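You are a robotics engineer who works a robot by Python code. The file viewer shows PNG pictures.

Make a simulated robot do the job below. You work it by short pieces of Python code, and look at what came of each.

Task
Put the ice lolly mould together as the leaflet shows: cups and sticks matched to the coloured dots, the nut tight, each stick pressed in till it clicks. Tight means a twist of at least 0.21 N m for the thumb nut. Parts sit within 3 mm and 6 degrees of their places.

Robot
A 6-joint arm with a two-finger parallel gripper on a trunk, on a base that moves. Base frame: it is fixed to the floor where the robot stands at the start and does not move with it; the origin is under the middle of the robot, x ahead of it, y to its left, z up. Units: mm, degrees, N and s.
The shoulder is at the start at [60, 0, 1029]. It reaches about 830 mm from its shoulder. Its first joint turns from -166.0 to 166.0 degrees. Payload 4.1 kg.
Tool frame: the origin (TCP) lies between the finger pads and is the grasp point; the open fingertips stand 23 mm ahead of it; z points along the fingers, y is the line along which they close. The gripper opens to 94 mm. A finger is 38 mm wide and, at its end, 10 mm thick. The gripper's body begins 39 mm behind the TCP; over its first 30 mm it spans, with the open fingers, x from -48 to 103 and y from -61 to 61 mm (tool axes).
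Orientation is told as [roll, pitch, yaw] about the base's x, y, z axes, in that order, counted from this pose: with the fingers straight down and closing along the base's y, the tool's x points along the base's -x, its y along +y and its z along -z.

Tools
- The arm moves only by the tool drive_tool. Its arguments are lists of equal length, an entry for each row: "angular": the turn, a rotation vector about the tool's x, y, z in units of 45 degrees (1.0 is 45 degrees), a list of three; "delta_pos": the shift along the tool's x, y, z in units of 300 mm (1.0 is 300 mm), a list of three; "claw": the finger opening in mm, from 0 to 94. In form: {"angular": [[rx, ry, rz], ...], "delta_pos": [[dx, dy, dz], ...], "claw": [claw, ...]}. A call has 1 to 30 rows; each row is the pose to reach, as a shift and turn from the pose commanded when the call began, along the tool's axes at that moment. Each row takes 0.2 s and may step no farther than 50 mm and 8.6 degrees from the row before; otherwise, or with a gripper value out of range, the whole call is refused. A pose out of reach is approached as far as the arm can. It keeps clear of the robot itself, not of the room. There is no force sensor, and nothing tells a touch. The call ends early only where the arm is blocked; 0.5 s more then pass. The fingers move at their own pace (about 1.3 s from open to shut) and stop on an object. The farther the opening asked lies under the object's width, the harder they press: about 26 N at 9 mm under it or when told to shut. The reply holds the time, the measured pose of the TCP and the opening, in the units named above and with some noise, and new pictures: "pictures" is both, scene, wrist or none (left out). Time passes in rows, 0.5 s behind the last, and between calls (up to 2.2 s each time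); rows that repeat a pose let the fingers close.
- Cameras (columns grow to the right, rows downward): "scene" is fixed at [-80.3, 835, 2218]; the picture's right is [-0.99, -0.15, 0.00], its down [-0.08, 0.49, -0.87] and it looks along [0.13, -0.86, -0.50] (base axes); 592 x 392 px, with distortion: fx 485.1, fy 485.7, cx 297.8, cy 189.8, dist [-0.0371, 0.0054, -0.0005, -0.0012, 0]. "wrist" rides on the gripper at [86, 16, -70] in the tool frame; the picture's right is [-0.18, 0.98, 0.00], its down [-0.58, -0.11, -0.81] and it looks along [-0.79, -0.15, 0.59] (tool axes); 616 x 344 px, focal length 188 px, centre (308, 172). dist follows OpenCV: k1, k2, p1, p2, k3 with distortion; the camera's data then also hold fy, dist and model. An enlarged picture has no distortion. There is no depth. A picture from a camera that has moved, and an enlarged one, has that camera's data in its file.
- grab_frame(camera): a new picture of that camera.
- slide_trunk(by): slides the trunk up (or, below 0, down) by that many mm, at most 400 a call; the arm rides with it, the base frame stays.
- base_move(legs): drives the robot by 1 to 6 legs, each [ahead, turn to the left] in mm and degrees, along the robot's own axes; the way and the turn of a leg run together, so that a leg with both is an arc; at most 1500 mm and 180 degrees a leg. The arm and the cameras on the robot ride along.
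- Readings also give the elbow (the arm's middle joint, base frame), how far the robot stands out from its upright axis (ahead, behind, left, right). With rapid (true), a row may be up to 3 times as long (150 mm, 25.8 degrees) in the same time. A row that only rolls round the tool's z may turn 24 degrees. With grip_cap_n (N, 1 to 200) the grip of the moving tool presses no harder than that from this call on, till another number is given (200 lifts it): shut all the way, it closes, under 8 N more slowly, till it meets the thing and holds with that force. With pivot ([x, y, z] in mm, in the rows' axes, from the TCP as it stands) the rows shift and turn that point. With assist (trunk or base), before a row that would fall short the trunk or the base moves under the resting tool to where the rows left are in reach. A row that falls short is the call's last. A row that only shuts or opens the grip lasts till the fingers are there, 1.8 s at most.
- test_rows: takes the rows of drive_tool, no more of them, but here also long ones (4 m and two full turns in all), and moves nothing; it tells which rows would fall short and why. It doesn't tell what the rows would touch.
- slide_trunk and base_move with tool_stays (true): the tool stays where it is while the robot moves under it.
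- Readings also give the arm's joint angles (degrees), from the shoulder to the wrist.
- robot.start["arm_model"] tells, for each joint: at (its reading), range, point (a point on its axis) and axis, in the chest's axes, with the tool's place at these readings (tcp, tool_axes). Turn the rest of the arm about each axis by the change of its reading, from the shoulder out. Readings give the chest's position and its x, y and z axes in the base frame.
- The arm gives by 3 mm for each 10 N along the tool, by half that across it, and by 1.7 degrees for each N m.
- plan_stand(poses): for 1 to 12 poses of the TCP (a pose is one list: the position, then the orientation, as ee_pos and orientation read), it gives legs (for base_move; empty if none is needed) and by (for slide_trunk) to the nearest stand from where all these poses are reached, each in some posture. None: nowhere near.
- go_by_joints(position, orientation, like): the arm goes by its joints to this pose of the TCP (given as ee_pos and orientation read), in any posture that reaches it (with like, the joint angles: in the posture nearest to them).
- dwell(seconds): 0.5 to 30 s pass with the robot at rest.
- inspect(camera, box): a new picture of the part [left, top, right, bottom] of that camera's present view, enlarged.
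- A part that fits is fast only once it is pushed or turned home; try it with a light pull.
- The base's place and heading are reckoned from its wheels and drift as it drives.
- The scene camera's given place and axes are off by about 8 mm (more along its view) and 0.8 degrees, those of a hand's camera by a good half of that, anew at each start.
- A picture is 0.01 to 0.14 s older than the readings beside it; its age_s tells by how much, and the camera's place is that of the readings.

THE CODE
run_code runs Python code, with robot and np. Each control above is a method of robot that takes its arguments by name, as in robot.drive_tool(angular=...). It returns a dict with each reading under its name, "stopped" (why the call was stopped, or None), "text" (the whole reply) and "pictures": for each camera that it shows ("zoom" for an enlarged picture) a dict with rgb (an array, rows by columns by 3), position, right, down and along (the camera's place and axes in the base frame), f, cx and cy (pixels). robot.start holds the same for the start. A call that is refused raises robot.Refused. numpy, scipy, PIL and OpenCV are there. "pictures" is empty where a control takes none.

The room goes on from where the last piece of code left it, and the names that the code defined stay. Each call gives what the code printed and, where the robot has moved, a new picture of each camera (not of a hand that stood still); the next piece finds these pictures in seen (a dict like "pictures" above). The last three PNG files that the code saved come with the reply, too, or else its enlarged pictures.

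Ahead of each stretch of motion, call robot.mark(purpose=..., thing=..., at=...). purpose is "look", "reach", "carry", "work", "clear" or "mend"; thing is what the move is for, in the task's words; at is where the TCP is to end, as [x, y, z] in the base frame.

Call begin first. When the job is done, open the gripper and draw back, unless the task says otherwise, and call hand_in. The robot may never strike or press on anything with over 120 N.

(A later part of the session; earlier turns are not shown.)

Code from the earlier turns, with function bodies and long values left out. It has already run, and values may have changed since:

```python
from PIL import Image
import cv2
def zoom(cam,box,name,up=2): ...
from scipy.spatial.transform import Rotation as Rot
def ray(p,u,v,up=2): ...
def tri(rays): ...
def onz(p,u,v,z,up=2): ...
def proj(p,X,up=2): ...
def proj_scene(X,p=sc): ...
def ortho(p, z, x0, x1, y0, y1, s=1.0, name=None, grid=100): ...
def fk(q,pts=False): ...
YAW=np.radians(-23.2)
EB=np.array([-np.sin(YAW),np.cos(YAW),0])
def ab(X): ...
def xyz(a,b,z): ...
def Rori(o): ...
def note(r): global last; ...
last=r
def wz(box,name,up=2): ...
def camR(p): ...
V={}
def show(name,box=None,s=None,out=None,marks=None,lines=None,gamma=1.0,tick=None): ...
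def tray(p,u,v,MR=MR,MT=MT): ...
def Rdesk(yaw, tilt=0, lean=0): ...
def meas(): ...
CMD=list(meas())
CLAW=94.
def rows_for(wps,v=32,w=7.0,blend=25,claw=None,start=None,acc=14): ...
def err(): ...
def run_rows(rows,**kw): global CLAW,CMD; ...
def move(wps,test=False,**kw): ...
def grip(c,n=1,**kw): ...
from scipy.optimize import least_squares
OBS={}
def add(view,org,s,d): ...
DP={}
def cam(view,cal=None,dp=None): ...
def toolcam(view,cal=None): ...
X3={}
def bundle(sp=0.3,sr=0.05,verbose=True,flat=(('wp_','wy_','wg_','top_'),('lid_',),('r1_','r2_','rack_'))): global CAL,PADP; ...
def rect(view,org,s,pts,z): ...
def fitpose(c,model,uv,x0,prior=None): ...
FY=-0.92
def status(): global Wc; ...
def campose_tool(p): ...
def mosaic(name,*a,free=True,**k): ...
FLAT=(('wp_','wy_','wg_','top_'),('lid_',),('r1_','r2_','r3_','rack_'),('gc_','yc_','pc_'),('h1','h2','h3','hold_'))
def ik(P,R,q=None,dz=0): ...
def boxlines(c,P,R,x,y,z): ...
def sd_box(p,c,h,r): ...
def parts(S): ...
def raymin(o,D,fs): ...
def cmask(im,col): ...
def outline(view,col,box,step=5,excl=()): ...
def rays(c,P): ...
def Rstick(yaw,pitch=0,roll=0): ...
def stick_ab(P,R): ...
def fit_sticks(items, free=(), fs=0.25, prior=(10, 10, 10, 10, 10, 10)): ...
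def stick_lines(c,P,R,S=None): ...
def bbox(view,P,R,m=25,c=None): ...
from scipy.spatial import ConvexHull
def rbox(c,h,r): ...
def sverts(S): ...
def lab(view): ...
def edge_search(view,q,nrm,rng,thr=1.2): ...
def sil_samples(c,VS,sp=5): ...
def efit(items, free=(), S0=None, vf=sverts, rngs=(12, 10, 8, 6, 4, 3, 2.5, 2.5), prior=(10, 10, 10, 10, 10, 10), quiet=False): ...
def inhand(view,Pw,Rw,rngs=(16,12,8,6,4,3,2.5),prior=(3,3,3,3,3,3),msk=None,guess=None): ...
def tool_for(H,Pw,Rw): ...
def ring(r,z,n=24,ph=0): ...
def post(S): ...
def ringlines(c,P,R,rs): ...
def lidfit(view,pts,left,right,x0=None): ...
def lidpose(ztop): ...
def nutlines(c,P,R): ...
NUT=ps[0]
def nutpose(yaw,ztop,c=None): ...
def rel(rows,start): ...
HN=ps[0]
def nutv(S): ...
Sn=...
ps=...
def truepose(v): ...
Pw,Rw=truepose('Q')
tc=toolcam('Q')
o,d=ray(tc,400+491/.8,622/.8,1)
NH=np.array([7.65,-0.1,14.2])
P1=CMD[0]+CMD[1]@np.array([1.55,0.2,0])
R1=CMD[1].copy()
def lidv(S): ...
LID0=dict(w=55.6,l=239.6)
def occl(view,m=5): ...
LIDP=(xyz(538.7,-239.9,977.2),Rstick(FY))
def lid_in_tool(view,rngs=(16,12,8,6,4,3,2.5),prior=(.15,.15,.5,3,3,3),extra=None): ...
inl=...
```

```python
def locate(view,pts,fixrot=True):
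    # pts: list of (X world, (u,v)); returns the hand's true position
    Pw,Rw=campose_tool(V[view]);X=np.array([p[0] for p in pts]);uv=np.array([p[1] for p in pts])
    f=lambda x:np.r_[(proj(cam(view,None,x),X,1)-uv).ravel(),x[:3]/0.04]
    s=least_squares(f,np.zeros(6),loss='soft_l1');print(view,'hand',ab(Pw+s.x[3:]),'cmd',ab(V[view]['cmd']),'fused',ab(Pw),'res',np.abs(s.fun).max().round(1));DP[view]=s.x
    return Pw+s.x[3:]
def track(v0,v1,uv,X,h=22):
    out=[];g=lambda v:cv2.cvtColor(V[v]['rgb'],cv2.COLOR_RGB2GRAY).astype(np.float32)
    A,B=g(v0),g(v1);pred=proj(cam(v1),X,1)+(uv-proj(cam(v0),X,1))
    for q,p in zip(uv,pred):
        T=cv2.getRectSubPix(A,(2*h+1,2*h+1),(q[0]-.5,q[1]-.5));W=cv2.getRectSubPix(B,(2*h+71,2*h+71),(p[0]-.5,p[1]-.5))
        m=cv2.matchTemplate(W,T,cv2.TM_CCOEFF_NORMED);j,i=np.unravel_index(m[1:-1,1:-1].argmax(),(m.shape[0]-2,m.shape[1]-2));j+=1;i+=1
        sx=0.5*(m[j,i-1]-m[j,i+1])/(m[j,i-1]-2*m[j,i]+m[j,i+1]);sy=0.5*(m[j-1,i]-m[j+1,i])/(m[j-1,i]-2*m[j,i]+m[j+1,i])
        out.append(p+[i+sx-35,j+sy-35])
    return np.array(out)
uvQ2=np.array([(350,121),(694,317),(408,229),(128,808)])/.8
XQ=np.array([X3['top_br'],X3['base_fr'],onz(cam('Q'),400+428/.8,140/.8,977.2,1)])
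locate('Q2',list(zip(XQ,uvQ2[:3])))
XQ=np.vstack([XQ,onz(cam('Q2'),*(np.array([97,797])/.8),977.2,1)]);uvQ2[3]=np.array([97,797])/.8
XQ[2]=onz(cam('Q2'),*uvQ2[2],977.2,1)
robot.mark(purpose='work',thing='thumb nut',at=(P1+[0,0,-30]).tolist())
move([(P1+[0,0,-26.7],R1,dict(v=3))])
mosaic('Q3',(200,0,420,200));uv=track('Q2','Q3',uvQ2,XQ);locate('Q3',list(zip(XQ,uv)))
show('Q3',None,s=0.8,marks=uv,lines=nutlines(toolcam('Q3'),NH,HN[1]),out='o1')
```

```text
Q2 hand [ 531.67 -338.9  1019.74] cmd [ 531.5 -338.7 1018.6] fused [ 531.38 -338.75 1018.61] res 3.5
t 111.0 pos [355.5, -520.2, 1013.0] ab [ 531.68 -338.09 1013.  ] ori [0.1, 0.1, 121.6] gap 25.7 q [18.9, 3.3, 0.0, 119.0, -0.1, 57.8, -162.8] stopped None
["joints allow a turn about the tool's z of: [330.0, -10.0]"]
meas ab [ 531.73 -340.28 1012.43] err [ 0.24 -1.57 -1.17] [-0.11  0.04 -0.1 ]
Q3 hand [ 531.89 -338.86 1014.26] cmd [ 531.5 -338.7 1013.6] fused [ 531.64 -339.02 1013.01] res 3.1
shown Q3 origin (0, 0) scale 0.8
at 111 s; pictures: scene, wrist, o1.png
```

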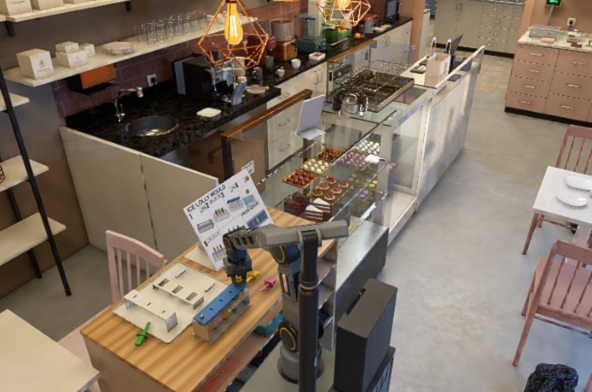

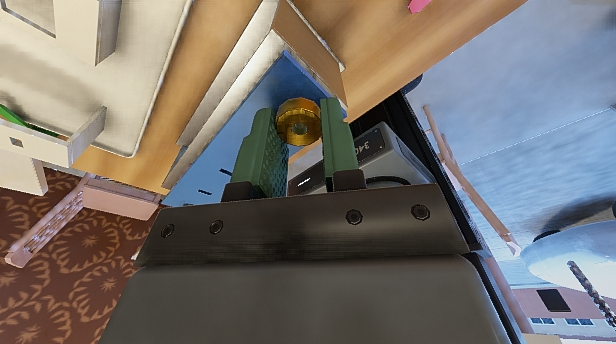

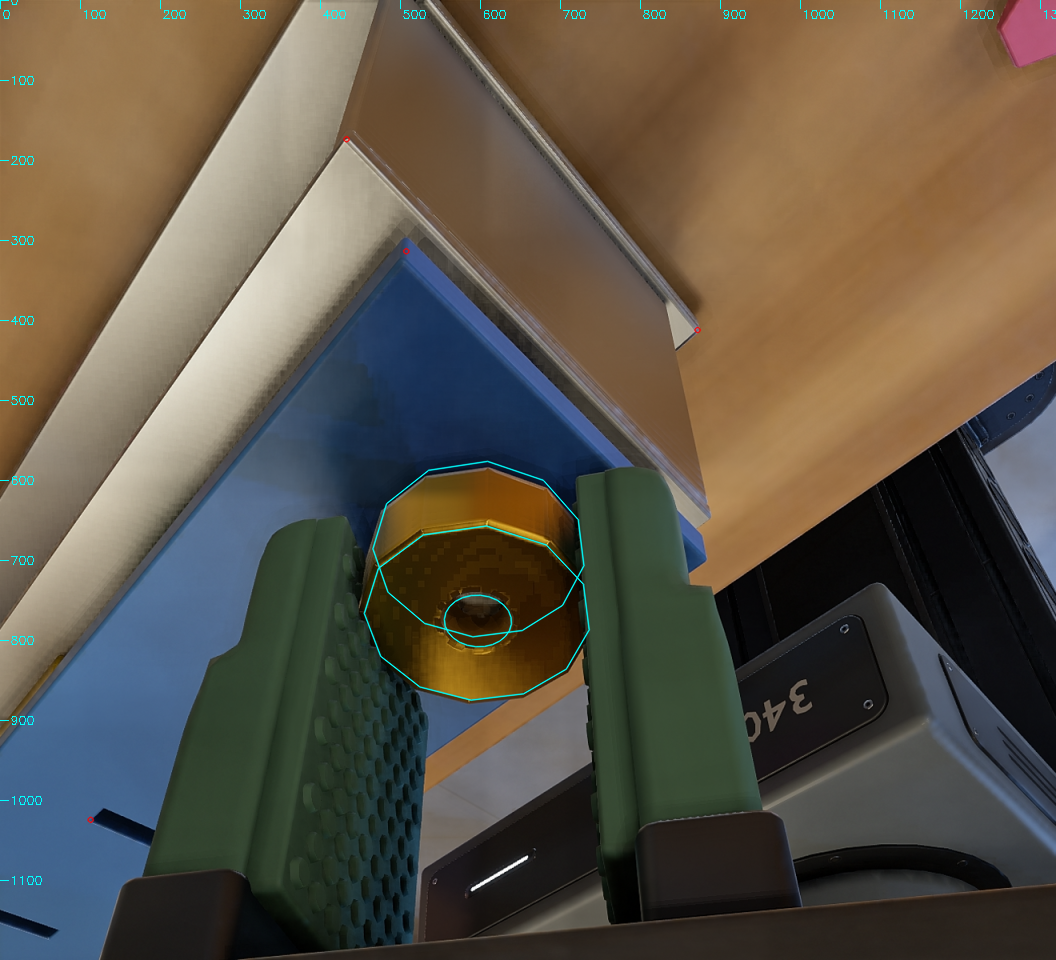

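```python
uvQ3=uv
move([(P1+[0,0,-31.7],R1,dict(v=3))])
mosaic('Q4',(200,0,420,200));uv=track('Q3','Q4',uvQ3,XQ);locate('Q4',list(zip(XQ,uv)))
show('Q4',(200,300,1100,1000),s=1.2,marks=uv,lines=nutlines(toolcam('Q4'),NH,HN[1]),out='o1')
mosaic('S4',(215,270,265,310),cam='scene');show('S4',s=3.5)
```

```text
t 112.0 pos [354.1, -520.5, 1009.5] ab [ 530.51 -338.92 1009.5 ] ori [0.1, 0.2, 121.6] gap 25.3 q [18.9, 3.5, 0.0, 119.3, -0.1, 57.2, -162.7] stopped None
["joints allow a turn about the tool's z of: [330.0, -10.0]"]
meas ab [ 531.36 -338.08 1009.98] err [-0.14  0.63  1.38] [-0.2  -0.1  -0.17]
Q4 hand [ 531.75 -339.01 1011.46] cmd [ 531.5 -338.7 1008.6] fused [ 531.12 -338.57 1009.36] res 2.7
shown Q4 origin (200, 300) scale 1.2
shown S4 origin (0, 0) scale 3.5
at 112 s; pictures: scene, wrist, o1.png, S4.png
```

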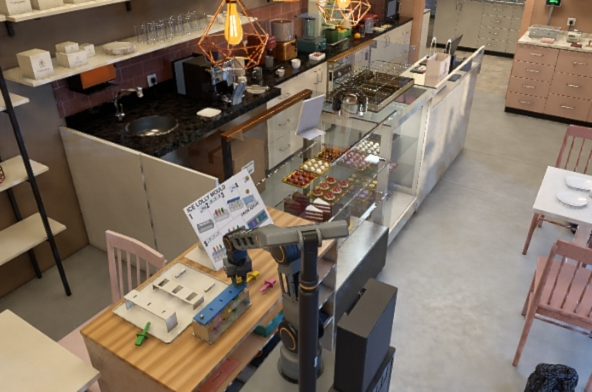

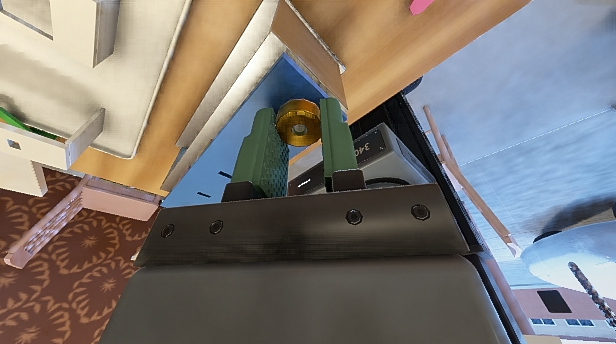

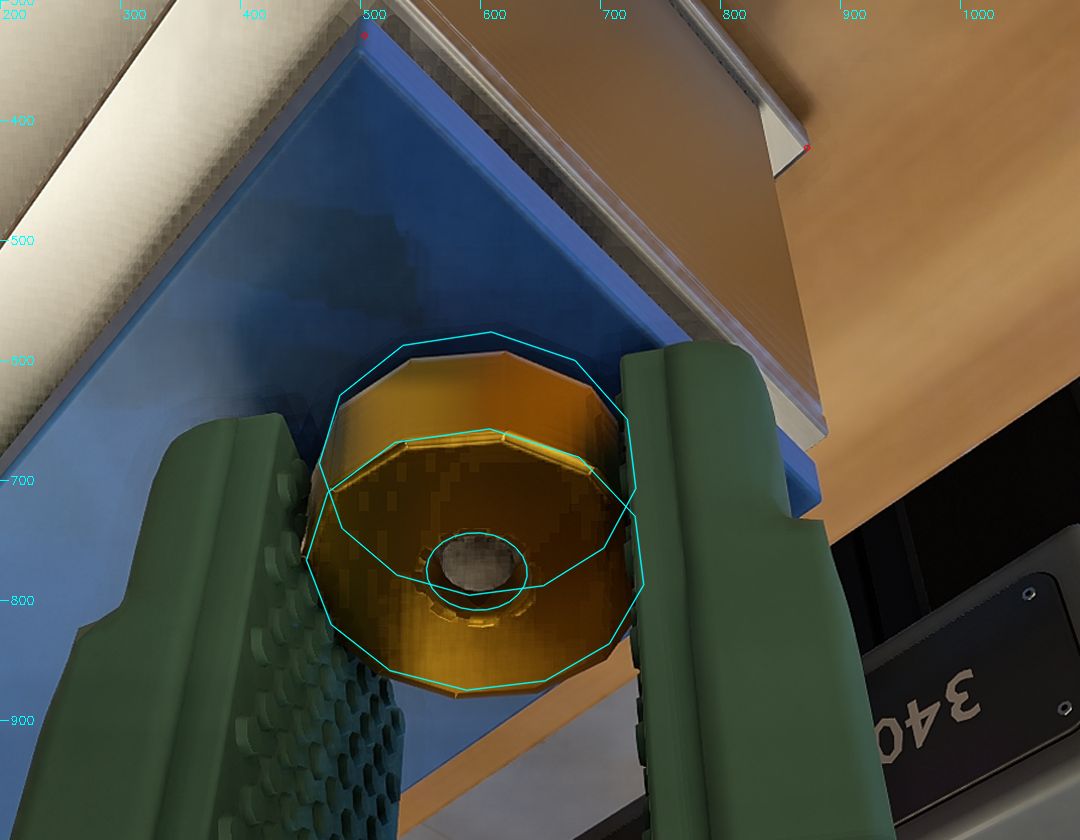

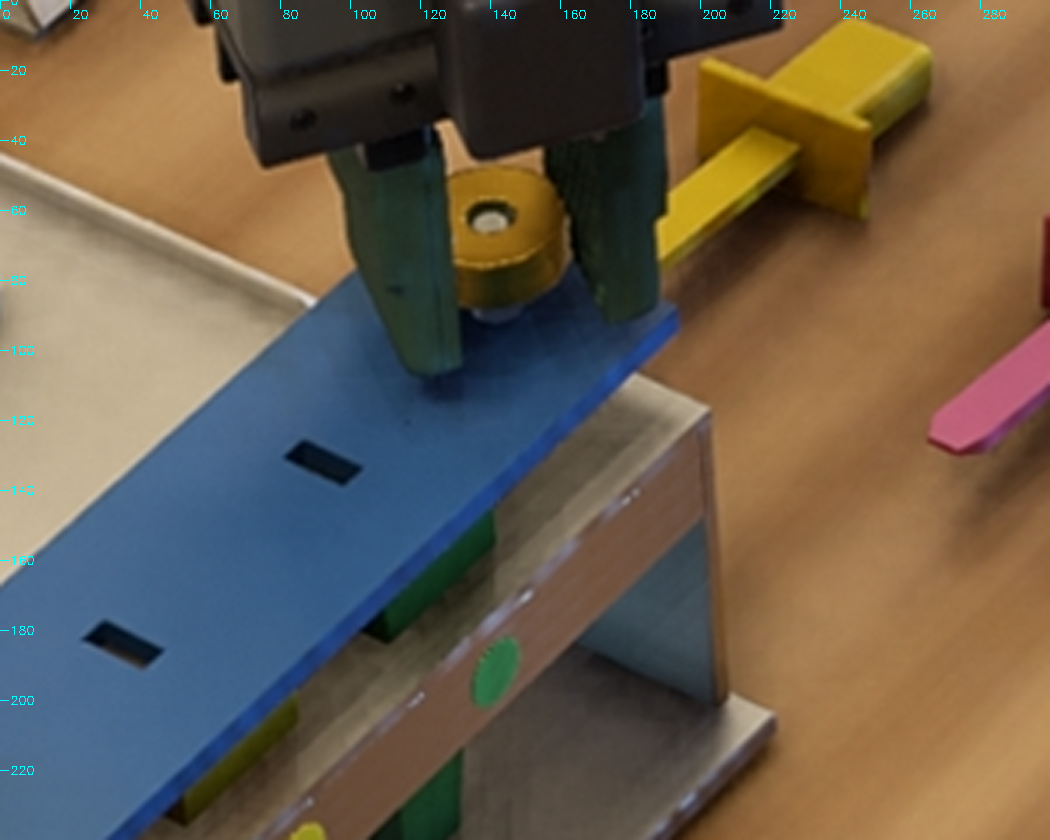

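```python
AXC=P1+R1@np.array([7.5,-0.1,0]);print(ab(AXC),ab(X3['stud']))
def spin_rows(y0,y1,z0,z1,off,step=15,claw=None,c=None):
    c=AXC if c is None else c
    T=abs(y1-y0)/step+1.5;n=int(np.ceil(T));rows=[]
    for t in np.arange(1,n+1)*T/n:
        u=np.clip(np.linspace(t-1.5,t,15),0,T-1.5).mean()/(T-1.5)
        R=Rdesk(y0+(y1-y0)*u);rows.append((np.r_[c[:2],z0+(z1-z0)*u]-R@np.array([off[0],off[1],0]),R,CLAW if claw is None else claw))
    return rows
rows=spin_rows(145,-180,1008.8,1007.8,(7.5,-0.1),step=14);print(len(rows),robot.test_rows(**rel(rows,CMD))['text'])
robot.mark(purpose='work',thing='thumb nut',at=rows[-1][0].tolist())
run_rows(rows,rapid=True)
mosaic('R1',(170,0,450,200));show('R1',None,s=0.75,lines=nutlines(toolcam('R1'),NH,HN[1]),out='o1')
mosaic('S4',(215,270,265,310),cam='scene');show('S4',s=3.5)
```

```text
[ 537.7  -342.92 1040.3 ] [ 537.6  -342.94  994.13]
25 every row is in reach
t 117.4 pos [353.9, -523.8, 1009.0] ab [ 531.63 -342.03 1009.  ] ori [0.1, 0.3, 156.6] gap 25.3 q [19.6, 3.5, 0.0, 119.5, -0.1, 56.8, 161.4] stopped None
["joints allow a turn about the tool's z of: [10.0, -330.0]"]
meas ab [ 530.35 -344.67 1008.11] err [ 0.15 -1.65  0.31] [-0.24 -0.28  0.03]
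shown R1 origin (0, 0) scale 0.75
shown S4 origin (0, 0) scale 3.5
at 117 s; pictures: scene, wrist, o1.png, S4.png
```

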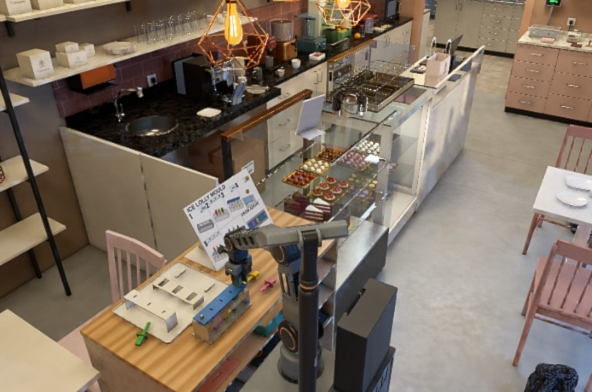

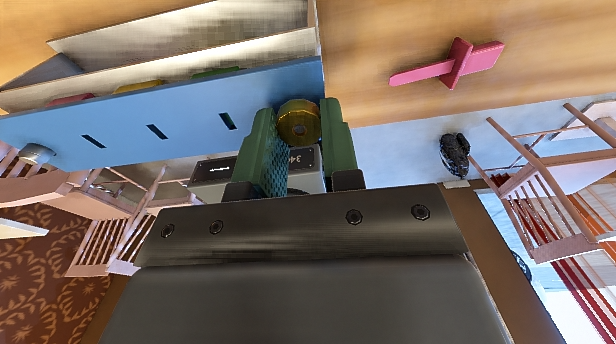

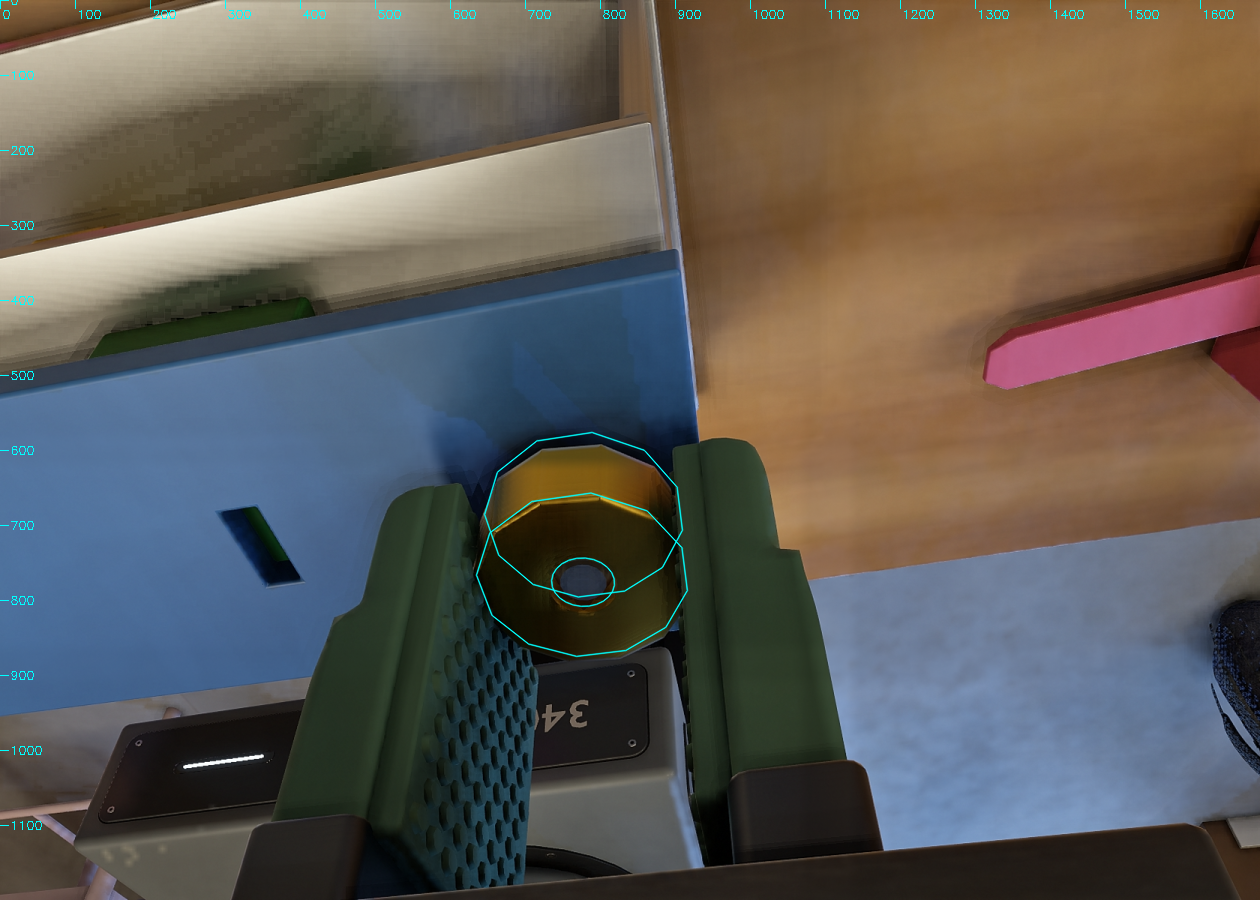

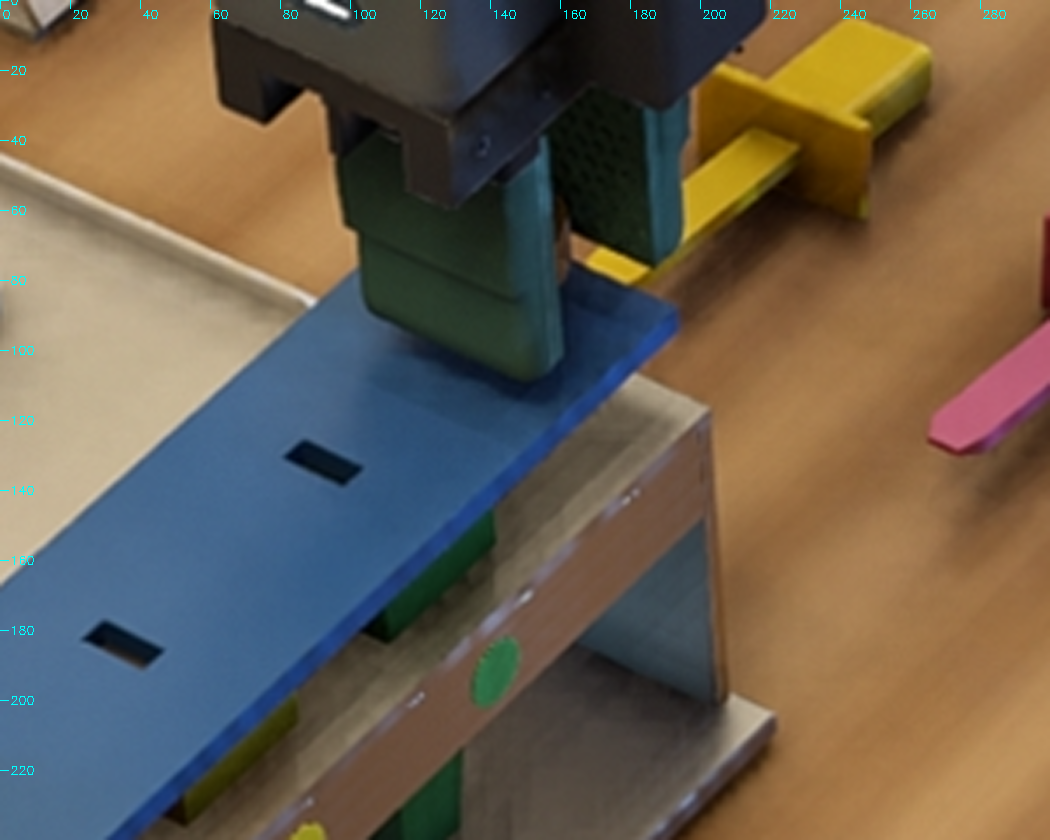

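```python
def crop(view,cx,cy,h=70,s=5,gamma=0.6):
    p=V[view];x0=int(round(p['cx']+cx))-h;y0=int(round(p['cy']+cy))-h
    c=cv2.resize(p['rgb'][y0:y0+2*h,x0:x0+2*h],None,fx=s,fy=s,interpolation=cv2.INTER_CUBIC);return (255*(c/255.)**gamma).astype(np.uint8)
Image.fromarray(np.hstack([crop('Q4',597-648,778-1032,60),crop('R1',597-648,778-1032,60)])).save('o1.png')
print(proj(toolcam('R1'),[(7.5,-.3,13),(7.5,-.3,14),(6.5,-.3,14)],1))
locate('R1',[(X3['top_br'],(651/.75,123/.75)),(X3['L_br'] if 'L_br' in X3 else onz(cam('Q'),400+428/.8,140/.8,977.2,1),(680/.75,269/.75))])
```

```text
[[775.5  787.31]
 [775.74 780.12]
 [778.02 787.93]]
R1 hand [ 530.24 -343.25 1009.43] cmd [ 530.2  -343.02 1007.8 ] fused [ 530.72 -343.24 1008.3 ] res 5.4
at 117 s; pictures: o1.png
```

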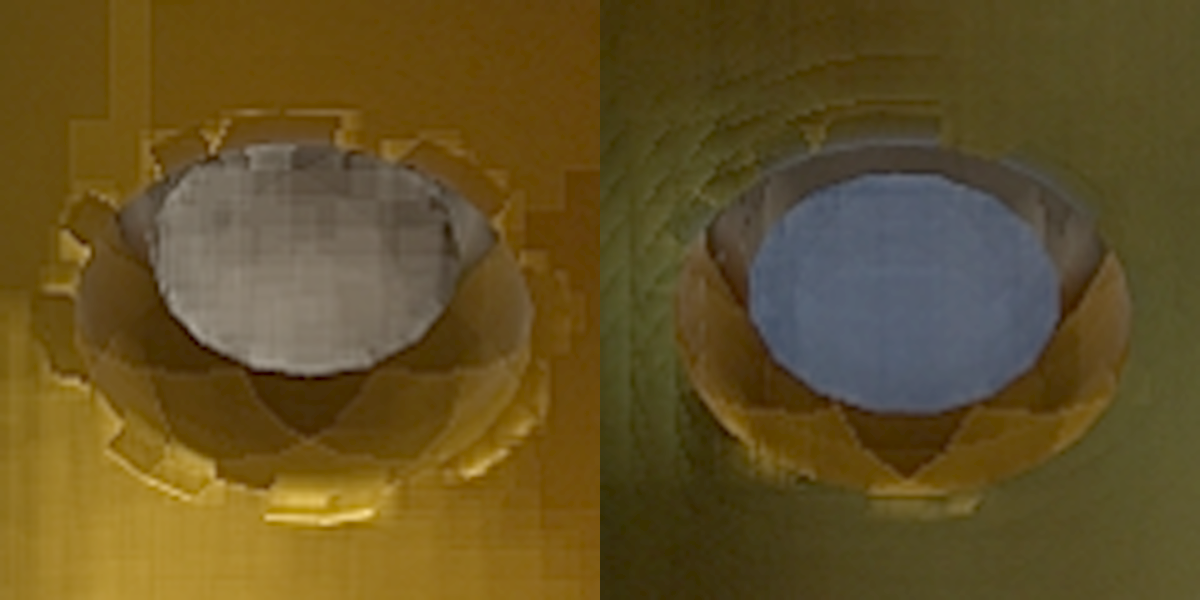

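```python
c=cam('P');bt=ab(X3['blk_fl']);print('block top',bt)
for u,v in[(503,532),(566,522)]:
    o,d=ray(c,1300+u/1.1,200+v/1.1,1);t=(bt[1]-o@EB)/(d@EB);print('block foot',ab(o+d*t))
add('R1',(0,0),0.75,dict(top_br=(651,123),L_br=(680,269),Lg_bl=(216,511),Lg_br=(258,506),Lg_fr=(304,582),Lg_fl=(266,587)))
add('Q2',(0,0),0.8,dict(top_br=(350,121),base_fr=(694,317),L_br=(408,231),top_fr=(705,496),L_fr=(699,535),Lg_bl=(96,797),Lg_br=(110,785)))
add('O3',(500,700),1.5,dict(Lg_fl=(352,244),Lg_bl=(557,217),Lg_br=(570,281),Lg_fr=(375,307)))
add('O3',(1600,0),1.3,dict(rack_fr=(371,238),r1_fr=(737,68),blk_fl=(333,548),blk_bl=(432,529),blk_fr=(127,941),blk_br=(197,931),nut=(655,257)))
for n in('Lg_bl','Lg_br'): del OBS[n]['Q2']
V['Q2']['cmd']=V['Q2']['cmd'];V['R1']['cmd']=None
bundle(sp=0.6,sr=0.08,flat=FLAT+(('blk_',),('L_','Lg_')),verbose=False);status()
for n in X3:
    if n.startswith(('L_','Lg_')):print(n,ab(X3[n]))
```

```text
block top [ 686.32 -315.3   894.72]
block foot [ 686.72 -315.3   882.7 ]
block foot [ 695.06 -315.3   882.64]
A rms 0.89 dp [ 0.04  0.    0.04 -0.29  0.1   0.21] bad [('lid_fr', [0.5, -3.3]), ('ytip', [1.0, 4.0])]
B rms 1.11 dp [ 0.03 -0.05 -0.07  0.28 -0.2   0.22] bad [('rack_fl', [2.5, 4.4]), ('pg_tl', [-0.2, -4.6])]
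C rms 1.12 dp [ 0.06  0.1  -0.03  0.5   0.18  0.3 ] bad [('top_bl', [-4.7, -0.6]), ('r2_br', [-0.6, 2.8]), ('ptip', [1.3, 2.9]), ('pb_r', [3.0, -0.2])]
D rms 0.63 dp [ 0.01 -0.01 -0.04  0.06 -0.37 -0.18] bad []
E rms 0.76 dp [-0.04 -0.01  0.02 -0.21 -0.29  0.75] bad []
F rms 0.84 dp [-0.    0.04 -0.02 -0.06  0.2   0.09] bad [('pc_br', [-3.0, 0.2])]
G rms 0.69 dp [-0.01  0.    0.    0.03 -0.05 -0.78] bad []
H rms 0.97 dp [ 0.03  0.02  0.03 -0.24  0.02 -0.06] bad [('pc_fl', [-3.2, 0.5]), ('yb_b', [3.5, 0.2])]
I rms 0.74 dp [-0.04  0.02  0.04  0.15 -0.15  0.02] bad [('hold_fr', [2.6, -0.0])]
J rms 0.45 dp [-0.04 -0.01  0.    0.17 -0.58 -0.4 ] bad []
L rms 0.7 dp [ 0.01  0.04  0.05  0.34 -0.22 -0.07] bad []
N rms 0.53 dp [-0.   -0.02  0.05 -0.31  0.72  0.33] bad []
O rms 0.77 dp [ 0.01  0.01 -0.06 -0.35  0.24  0.09] bad []
O3 rms 0.82 dp [-0.09 -0.03 -0.05  0.15  0.1  -0.22] bad []
P rms 1.19 dp [ 0.05 -0.    0.08  0.13  0.02 -0.65] bad []
Pg rms 0.41 dp [ 0.01 -0.01 -0.02 -0.39 -0.13 -0.28] bad []
Q rms 0.56 dp [-0.01 -0.04 -0.03  0.31  0.31  0.05] bad []
Q2 rms 0.92 dp [-0.03  0.03  0.01  0.21 -0.27  0.28] bad []
R1 rms 0.93 dp [ 0.05  0.01  0.02 -0.51  0.45  0.22] bad []
S rms 0.73 dp [  0.41   0.05  -0.28   7.78 -10.38  -3.76] bad []
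CAL [-0.11 -0.65 -0.17 -7.03  2.05  1.68] sd [0.04 0.05 0.07 0.23 0.19 0.86] pad [ 0.86 18.3  22.83  0.39] [0.66 0.28 0.65 0.33]
{'p': array([ 539.47, -186.35,  957.27]), 'y': array([ 538.78, -240.26,  957.28]), 'g': array([ 538.07, -294.12,  957.34])}
stud [ 537.7  -343.01  994.07]
peg [ 540.2  -137.32  987.71]
h1 [ 696.59 -105.36  949.05]
nut [ 698.57 -288.65  898.25]
L_br [ 564.66 -359.88  975.8 ]
L_fr [ 509.33 -358.74  976.2 ]
Lg_bl [ 545.13 -290.89  976.2 ]
Lg_br [ 544.96 -297.3   976.37]
Lg_fr [ 530.66 -297.02  976.45]
Lg_fl [ 530.63 -290.58  976.23]
at 117 s; pictures: none, as the robot has not moved
```

```python
AXC=xyz(537.75,-343.0,0)
def windback(y0,y1,z0,z1,off0=(0,0),claw=36):
    rows=spin_rows(y0,y1,z0,z1,(0,0),step=22,claw=claw);n=len(rows)
    d=CMD[0]-np.r_[AXC[:2],z0]
    return [(P+d*max(0,1-(i+1)/3),R,c) for i,(P,R,c) in enumerate(rows)]
def studrise(view,show_=True):
    im=crop(view,-32,-196,75,4);Image.fromarray(im).save('o1.png');return im
robot.mark(purpose='work',thing='thumb nut',at=np.r_[AXC[:2],1006].tolist())
grip(36)
rows=windback(-180,150,1007.8,1007.0);print(len(rows))
run_rows(rows,rapid=True)
mosaic('R2',(250,90,350,180));show('R2',s=1.6,out='o2')
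```

```text
t 118.3 pos [353.2, -523.9, 1007.6] ab [ 531.02 -342.39 1007.6 ] ori [0.1, 0.3, 156.6] gap 36.2 q [19.6, 3.6, 0.0, 119.6, -0.1, 56.6, 161.5] stopped None
["joints allow a turn about the tool's z of: [10.0, -330.0]"]
meas ab [ 530.08 -344.07 1008.6 ] err [-0.12 -1.04  0.8 ] [-0.12 -0.11 -0.  ]
17
t 122.2 pos [360.1, -527.1, 1006.1] ab [ 538.63 -342.62 1006.1 ] ori [0.0, -0.1, 126.9] gap 36.2 q [19.3, 5.0, 0.0, 118.1, 0.0, 56.9, -168.6] stopped None
["joints allow a turn about the tool's z of: [340.0, 0.0]"]
meas ab [ 536.55 -344.28 1007.16] err [-1.2  -1.28  0.16] [0.04 0.02 0.25]
shown R2 origin (0, 0) scale 1.6
at 122 s; pictures: scene, wrist, o2.png
```

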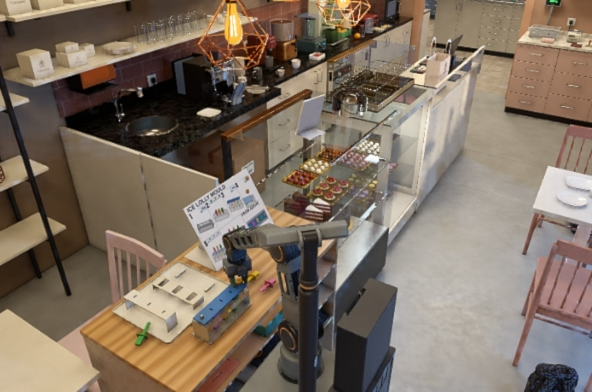

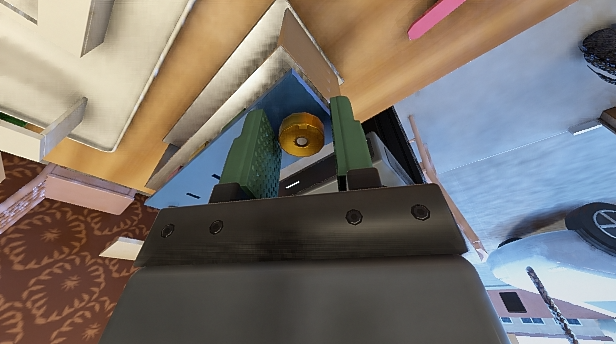

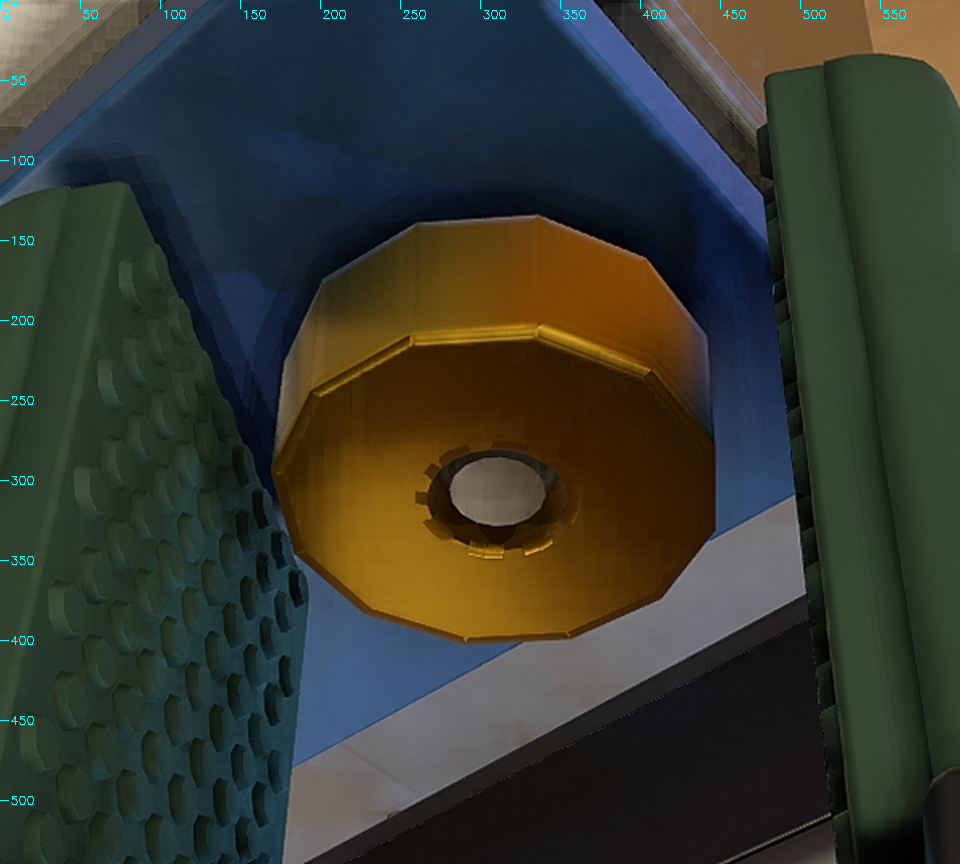

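```python
grip(0,grip_cap_n=14)
mosaic('R2g',(250,90,350,180))
rows=spin_rows(150,-180,1007.0,1005.8,(0,0),step=18)
run_rows(rows,rapid=True)
mosaic('R3',(170,0,450,200))
Image.fromarray(np.hstack([crop('R2g',-40,-205,150,2,0.8),crop('R3',-40,-205,150,2,0.8)])).save('o2.png')
Image.fromarray(np.hstack([crop('R2g',-39,-185,60),crop('R3',-39,-185,60)])).save('o1.png')
```

```text
t 123.5 pos [360.2, -527.0, 1006.1] ab [ 538.68 -342.49 1006.1 ] ori [0.0, -0.1, 126.9] gap 27.1 q [19.3, 5.0, 0.0, 118.1, 0.0, 56.9, -168.5] stopped None
["joints allow a turn about the tool's z of: [340.0, 0.0]"]
meas ab [ 536.63 -344.12 1007.15] err [-1.12 -1.12  0.15] [0.03 0.02 0.22]
t 127.9 pos [359.8, -526.1, 1005.8] ab [ 537.96 -341.82 1005.8 ] ori [0.0, 0.0, 156.6] gap 27.0 q [19.3, 5.1, 0.0, 118.2, 0.0, 56.7, 161.8] stopped None
["joints allow a turn about the tool's z of: [10.0, -330.0]"]
meas ab [ 536.66 -343.47 1005.87] err [-1.09 -0.47  0.07] [ 0.05  0.1  -0.06]
at 128 s; pictures: scene, wrist, o2.png, o1.png
```

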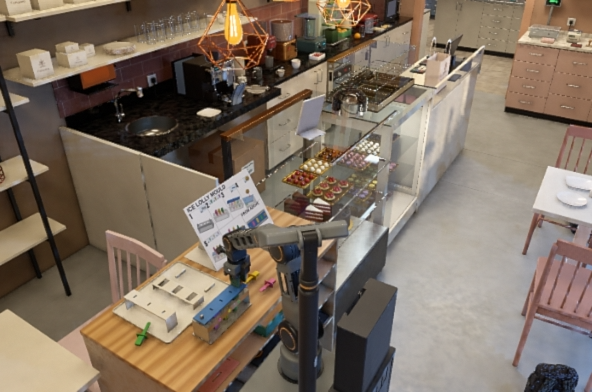

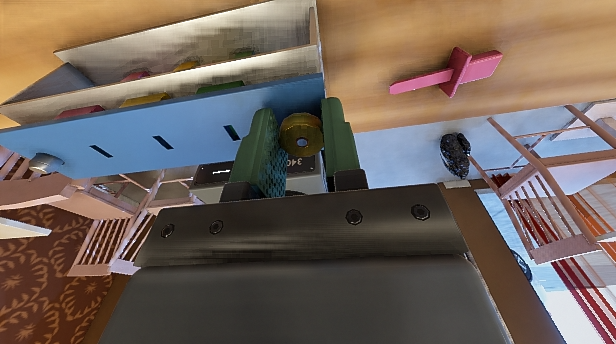

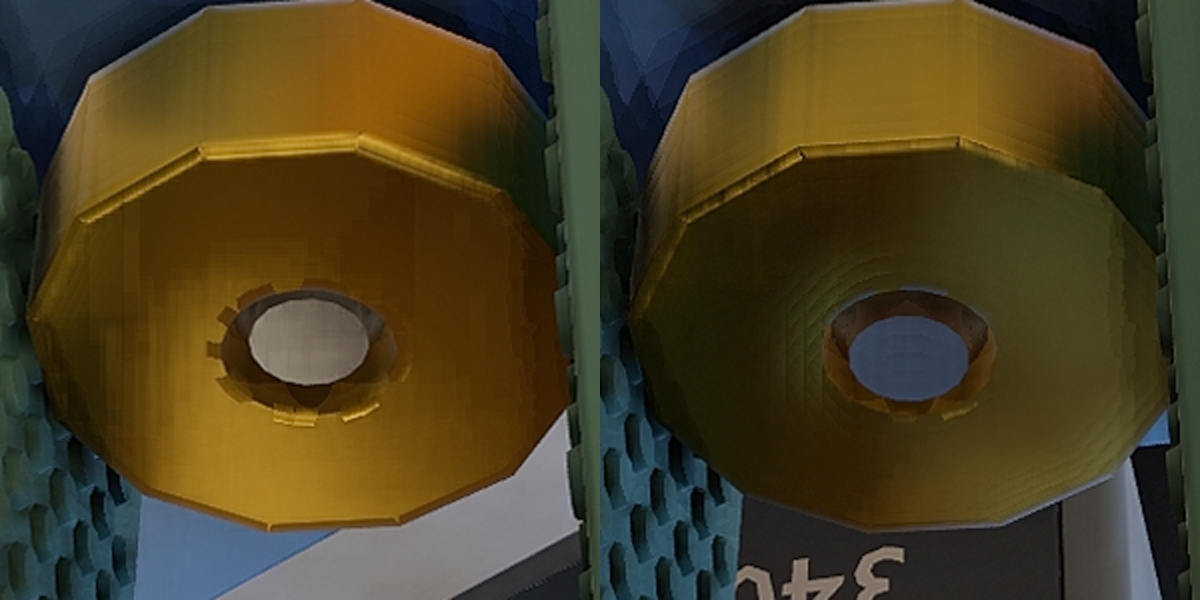

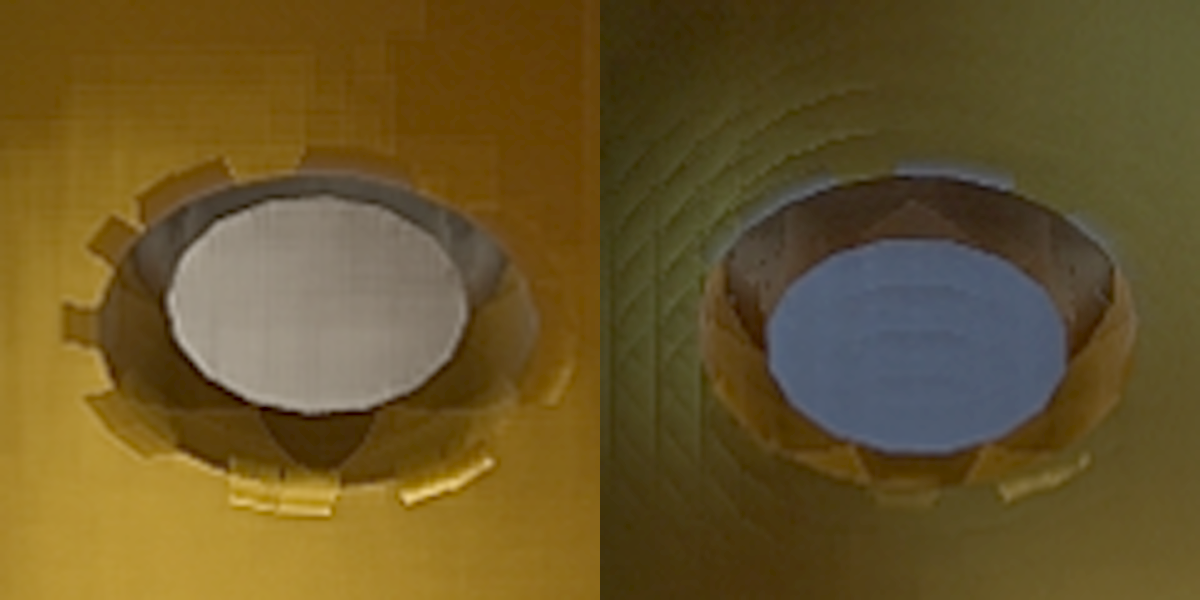

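```python
def nutphase(view):
    best=None;oc=occl(view,2)
    for ph in(0,10,20):
        S,ps,inl=efit([(np.array([0.3,-0.2,12.3]),Rot.from_euler('z',ph,degrees=True).as_matrix()@np.diag([1,-1,-1.]),[(view,toolcam(view),oc)])],S0=dict(R=13.55,H=11.5),free=['H','R'],vf=nutv,prior=(.2,.2,10,2,1,.3),rngs=(12,8,6,4,3,2.5),quiet=True)
        P,R=ps[0];a=np.degrees(np.arctan2(R[1,0],R[0,0]))%30
        if best is None or len(inl[view+'0'])>best[0]:best=(len(inl[view+'0']),a,P,S)
    print(view,'vertex angle about tool z',best);return best[1]
for v in('R2','R2g','R3'):a=nutphase(v)
```

```text
R2 vertex angle about tool z (132, np.float64(21.3077586815405), array([-1.11, -0.64, 12.28]), {'R': 14.190676656512345, 'H': 11.048934214877011})
R2g vertex angle about tool z (89, np.float64(21.075526370047292), array([-1.19, -0.48, 12.28]), {'R': 14.208618229378851, 'H': 10.95747630891855})
R3 vertex angle about tool z (83, np.float64(21.012632879392015), array([-1.28, -0.51, 12.28]), {'R': 14.205574096457985, 'H': 11.098897622548582})
at 128 s; pictures: none, as the robot has not moved
```

```python
grip(36)
run_rows(windback(-180,144,1005.8,1006.2),rapid=True)
grip(0)
mosaic('R4g',(250,90,350,180))
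run_rows(spin_rows(144,-186,1006.2,1005.0,(0,0),step=16),rapid=True)
mosaic('R5',(170,0,450,200))
Image.fromarray(np.hstack([crop('R4g',-40,-205,150,2,0.8),crop('R5',-40,-205,150,2,0.8)])).save('o2.png')
Image.fromarray(np.hstack([crop('R4g',-39,-185,60),crop('R5',-39,-185,60)])).save('o1.png')
for v in('R4g','R5'):a=nutphase(v)
```

```text
t 128.6 pos [359.8, -526.0, 1005.7] ab [ 537.92 -341.72 1005.7 ] ori [0.0, 0.0, 156.6] gap 35.7 q [19.3, 5.1, 0.0, 118.2, 0.0, 56.7, 161.8] stopped None
["joints allow a turn about the tool's z of: [10.0, -330.0]"]
meas ab [ 536.61 -343.39 1005.78] err [-1.14 -0.39 -0.02] [ 0.05  0.11 -0.05]
t 132.4 pos [358.9, -527.3, 1005.5] ab [ 537.6  -343.27 1005.5 ] ori [0.2, 0.0, 121.0] gap 35.7 q [19.2, 5.1, 0.0, 118.1, -0.2, 56.8, -162.4] stopped None
["joints allow a turn about the tool's z of: [330.0, -10.0]"]
meas ab [ 536.48 -343.67 1006.17] err [-1.27 -0.67 -0.03] [-0.14  0.11  0.33]
t 133.5 pos [358.7, -527.3, 1005.4] ab [ 537.42 -343.35 1005.4 ] ori [0.2, 0.0, 120.7] gap 27.4 q [19.2, 5.1, 0.0, 118.2, -0.3, 56.8, -162.0] stopped None
["joints allow a turn about the tool's z of: [330.0, -10.0]"]
meas ab [ 537.63 -342.81 1006.08] err [-0.12  0.19 -0.12] [-0.27  0.08 -0.05]
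t 138.5 pos [358.4, -525.8, 1004.5] ab [ 536.55 -342.09 1004.5 ] ori [0.2, 0.0, 150.8] gap 27.3 q [19.2, 5.1, 0.0, 118.4, -0.2, 56.5, 167.8] stopped None
["joints allow a turn about the tool's z of: [0.0, -340.0]"]
meas ab [ 538.   -343.74 1004.5 ] err [ 0.25 -0.74 -0.5 ] [-0.22 -0.07  0.14]
R4g vertex angle about tool z (92, np.float64(15.078682757576633), array([-0.66, -0.34, 12.28]), {'R': 14.110333261251904, 'H': 10.905838341229034})
R5 vertex angle about tool z (87, np.float64(15.12578443570262), array([-0.76, -0.38, 12.28]), {'R': 14.114858369836323, 'H': 11.045472355991464})
at 138 s; pictures: scene, wrist, o2.png, o1.png
```

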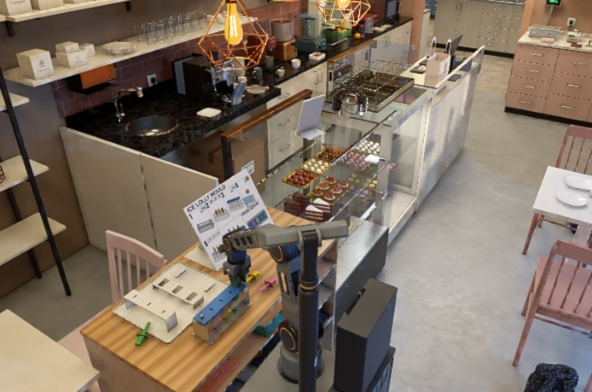

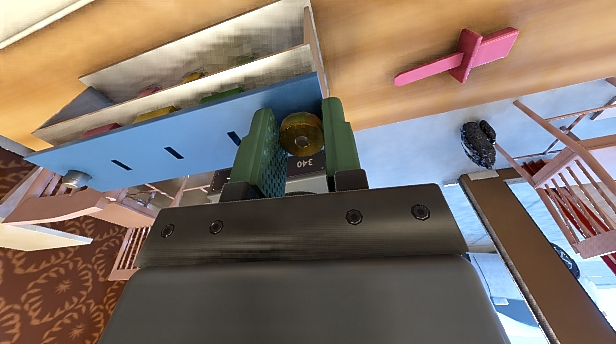

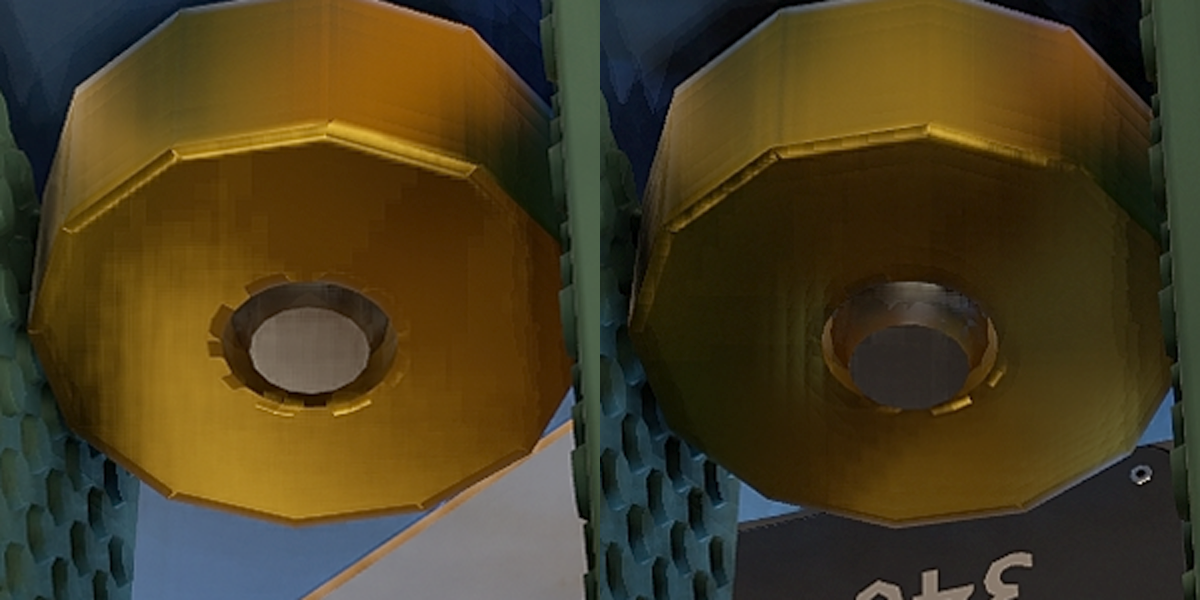

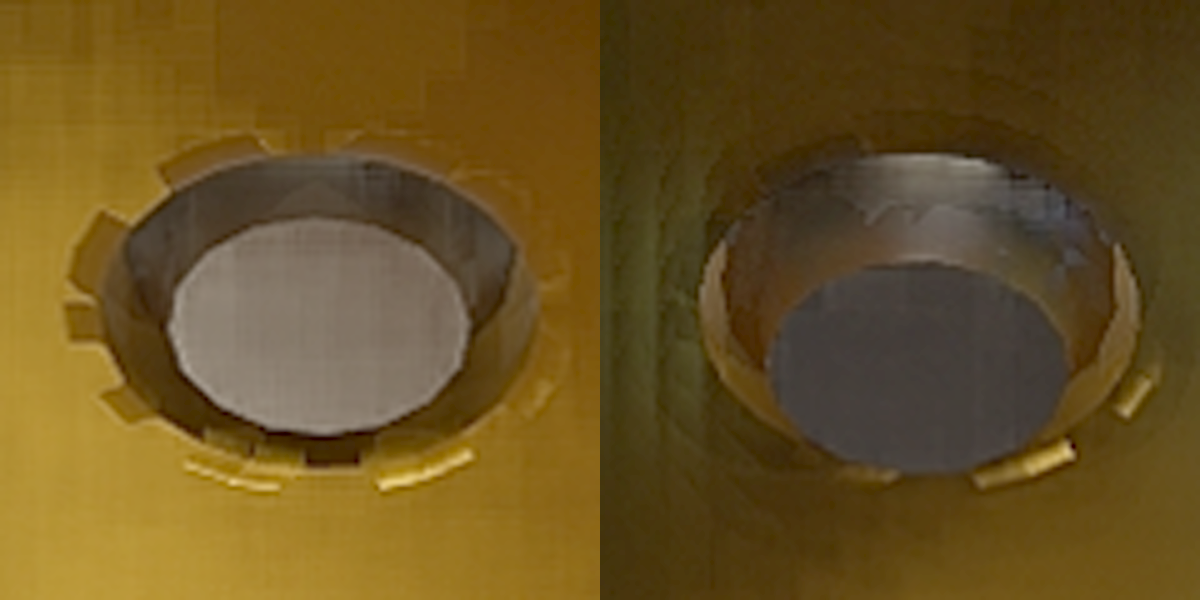

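```python
grip(36)
run_rows(windback(-186,144,1005.0,1004.8),rapid=True)
grip(0)
def nutstate(name):
    mosaic(name,(250,90,350,170));a=nutphase(name);e=err()[1][2]
    print('>> phase %.1f yaw err %.2f ee yaw err %.2f q6 %.1f gap %.1f'%(a,e,(last['orientation'][2]-np.degrees(YAW)-NY+180)%360-180,last['joint angles'][6],last['finger_gap']));return a,e
NY=144;NZ=1004.8
a0,e0=nutstate('T0');k=0
def nutstep(d,step=12):
    global NY,NZ,k
    run_rows(spin_rows(NY,NY-d,NZ,NZ-d/360*1.25,(0,0),step=step),rapid=True);NY-=d;NZ-=d/360*1.25;k+=1
    return nutstate(f'T{k}')
for d in(75,65,65,65,60):
    a,e=nutstep(d)
    if abs(a-a0)>1.2 or e>0.5 or last['finger_gap']>27.7:break
Image.fromarray(np.hstack([crop('T0',-39,-185,60),crop(f'T{k}',-39,-185,60)])).save('o1.png');print(NY,k)
```

```text
t 139.2 pos [358.4, -525.8, 1004.4] ab [ 536.55 -342.09 1004.4 ] ori [0.2, 0.0, 150.8] gap 36.4 q [19.2, 5.1, 0.0, 118.4, -0.2, 56.5, 167.9] stopped None
["joints allow a turn about the tool's z of: [0.0, -340.0]"]
meas ab [ 537.96 -343.62 1004.4 ] err [ 0.21 -0.62 -0.6 ] [-0.22 -0.07  0.13]
t 143.1 pos [358.6, -525.4, 1004.4] ab [ 536.58 -341.65 1004.4 ] ori [-0.1, 0.0, 121.0] gap 36.4 q [19.3, 5.1, 0.0, 118.3, 0.1, 56.6, -162.7] stopped None
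["joints allow a turn about the tool's z of: [330.0, -10.0]"]
meas ab [ 536.92 -343.75 1004.16] err [-0.83 -0.75 -0.64] [ 0.08 -0.02  0.38]
t 144.2 pos [358.3, -525.6, 1004.2] ab [ 536.38 -341.95 1004.2 ] ori [-0.1, 0.0, 120.6] gap 26.6 q [19.3, 5.1, 0.0, 118.4, 0.1, 56.6, -162.3] stopped None
["joints allow a turn about the tool's z of: [330.0, -10.0]"]
meas ab [ 537.46 -343.39 1004.65] err [-0.29 -0.39 -0.15] [ 0.15 -0.01 -0.05]
T0 vertex angle about tool z (87, np.float64(15.528485580971628), array([-0.72, -0.43, 12.28]), {'R': 14.15796223739688, 'H': 10.927318592233181})
>> phase 15.5 yaw err -0.05 ee yaw err -0.20 q6 -162.3 gap 26.6
t 146.3 pos [358.9, -525.7, 1005.2] ab [ 536.97 -341.8  1005.2 ] ori [0.0, -0.2, 45.4] gap 26.6 q [19.3, 5.2, 0.0, 118.4, 0.1, 56.4, -87.2] stopped None
["joints allow a turn about the tool's z of: [260.0, -80.0]"]
meas ab [ 537.26 -344.09 1005.02] err [-0.49 -1.09  0.48] [ 0.01  0.   -0.24]
T1 vertex angle about tool z (86, np.float64(15.573813658996247), array([-0.72, -0.44, 12.28]), {'R': 14.149594602961006, 'H': 10.946054739021324})
>> phase 15.6 yaw err -0.24 ee yaw err -0.40 q6 -87.2 gap 26.6
t 147.9 pos [359.0, -526.0, 1005.0] ab [ 537.18 -342.04 1005.  ] ori [0.0, 0.0, -19.0] gap 26.6 q [19.3, 5.2, 0.0, 118.3, 0.0, 56.4, -22.5] stopped None
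["joints allow a turn about the tool's z of: [190.0, -150.0]"]
meas ab [ 536.99 -342.44 1004.21] err [-0.76  0.56 -0.1 ] [-0.02 -0.07  0.29]
T2 vertex angle about tool z (88, np.float64(15.61340983968354), array([-0.77, -0.45, 12.28]), {'R': 14.169782692389228, 'H': 10.970459849080441})
>> phase 15.6 yaw err 0.29 ee yaw err 0.20 q6 -22.5 gap 26.6
t 149.6 pos [358.7, -526.2, 1004.8] ab [ 536.99 -342.34 1004.8 ] ori [0.0, -0.1, -84.1] gap 26.6 q [19.3, 5.3, 0.0, 118.3, -0.1, 56.4, 42.5] stopped None
["joints allow a turn about the tool's z of: [130.0, -210.0]"]
meas ab [ 536.57 -343.37 1003.46] err [-1.18 -0.37 -0.63] [-0.12  0.04  0.22]
T3 vertex angle about tool z (81, np.float64(16.127228954127073), array([-0.3 , -0.33, 12.29]), {'R': 14.029414794706051, 'H': 10.506211601706074})
>> phase 16.1 yaw err 0.22 ee yaw err 0.10 q6 42.5 gap 26.6
t 151.4 pos [357.8, -527.1, 1003.7] ab [ 536.51 -343.52 1003.7 ] ori [-0.1, -0.2, -149.3] gap 26.6 q [19.3, 5.3, 0.0, 118.3, -0.1, 56.5, 107.8] stopped None
["joints allow a turn about the tool's z of: [60.0, -280.0]"]
meas ab [ 537.88 -343.93 1003.35] err [ 0.13 -0.93 -0.51] [-0.14  0.19 -0.13]
T4 vertex angle about tool z (78, np.float64(15.732584582373839), array([-0.41, -0.36, 12.29]), {'R': 14.109367036525933, 'H': 10.557034126304966})
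>> phase 15.7 yaw err -0.13 ee yaw err -0.10 q6 107.8 gap 26.6
t 153.1 pos [357.8, -526.8, 1003.5] ab [ 536.4  -343.25 1003.5 ] ori [-0.1, 0.2, 150.7] gap 26.6 q [19.4, 5.2, 0.0, 118.5, 0.1, 56.2, 167.5] stopped None
["joints allow a turn about the tool's z of: [0.0, -340.0]"]
meas ab [ 537.27 -344.   1003.73] err [-0.48 -1.    0.07] [ 0.07 -0.07  0.05]
T5 vertex angle about tool z (87, np.float64(15.710321753138539), array([-0.84, -0.48, 12.28]), {'R': 14.161019581101943, 'H': 11.076161564346625})
>> phase 15.7 yaw err 0.05 ee yaw err -0.10 q6 167.5 gap 26.6
-186 5
at 153 s; pictures: scene, wrist, o1.png
```

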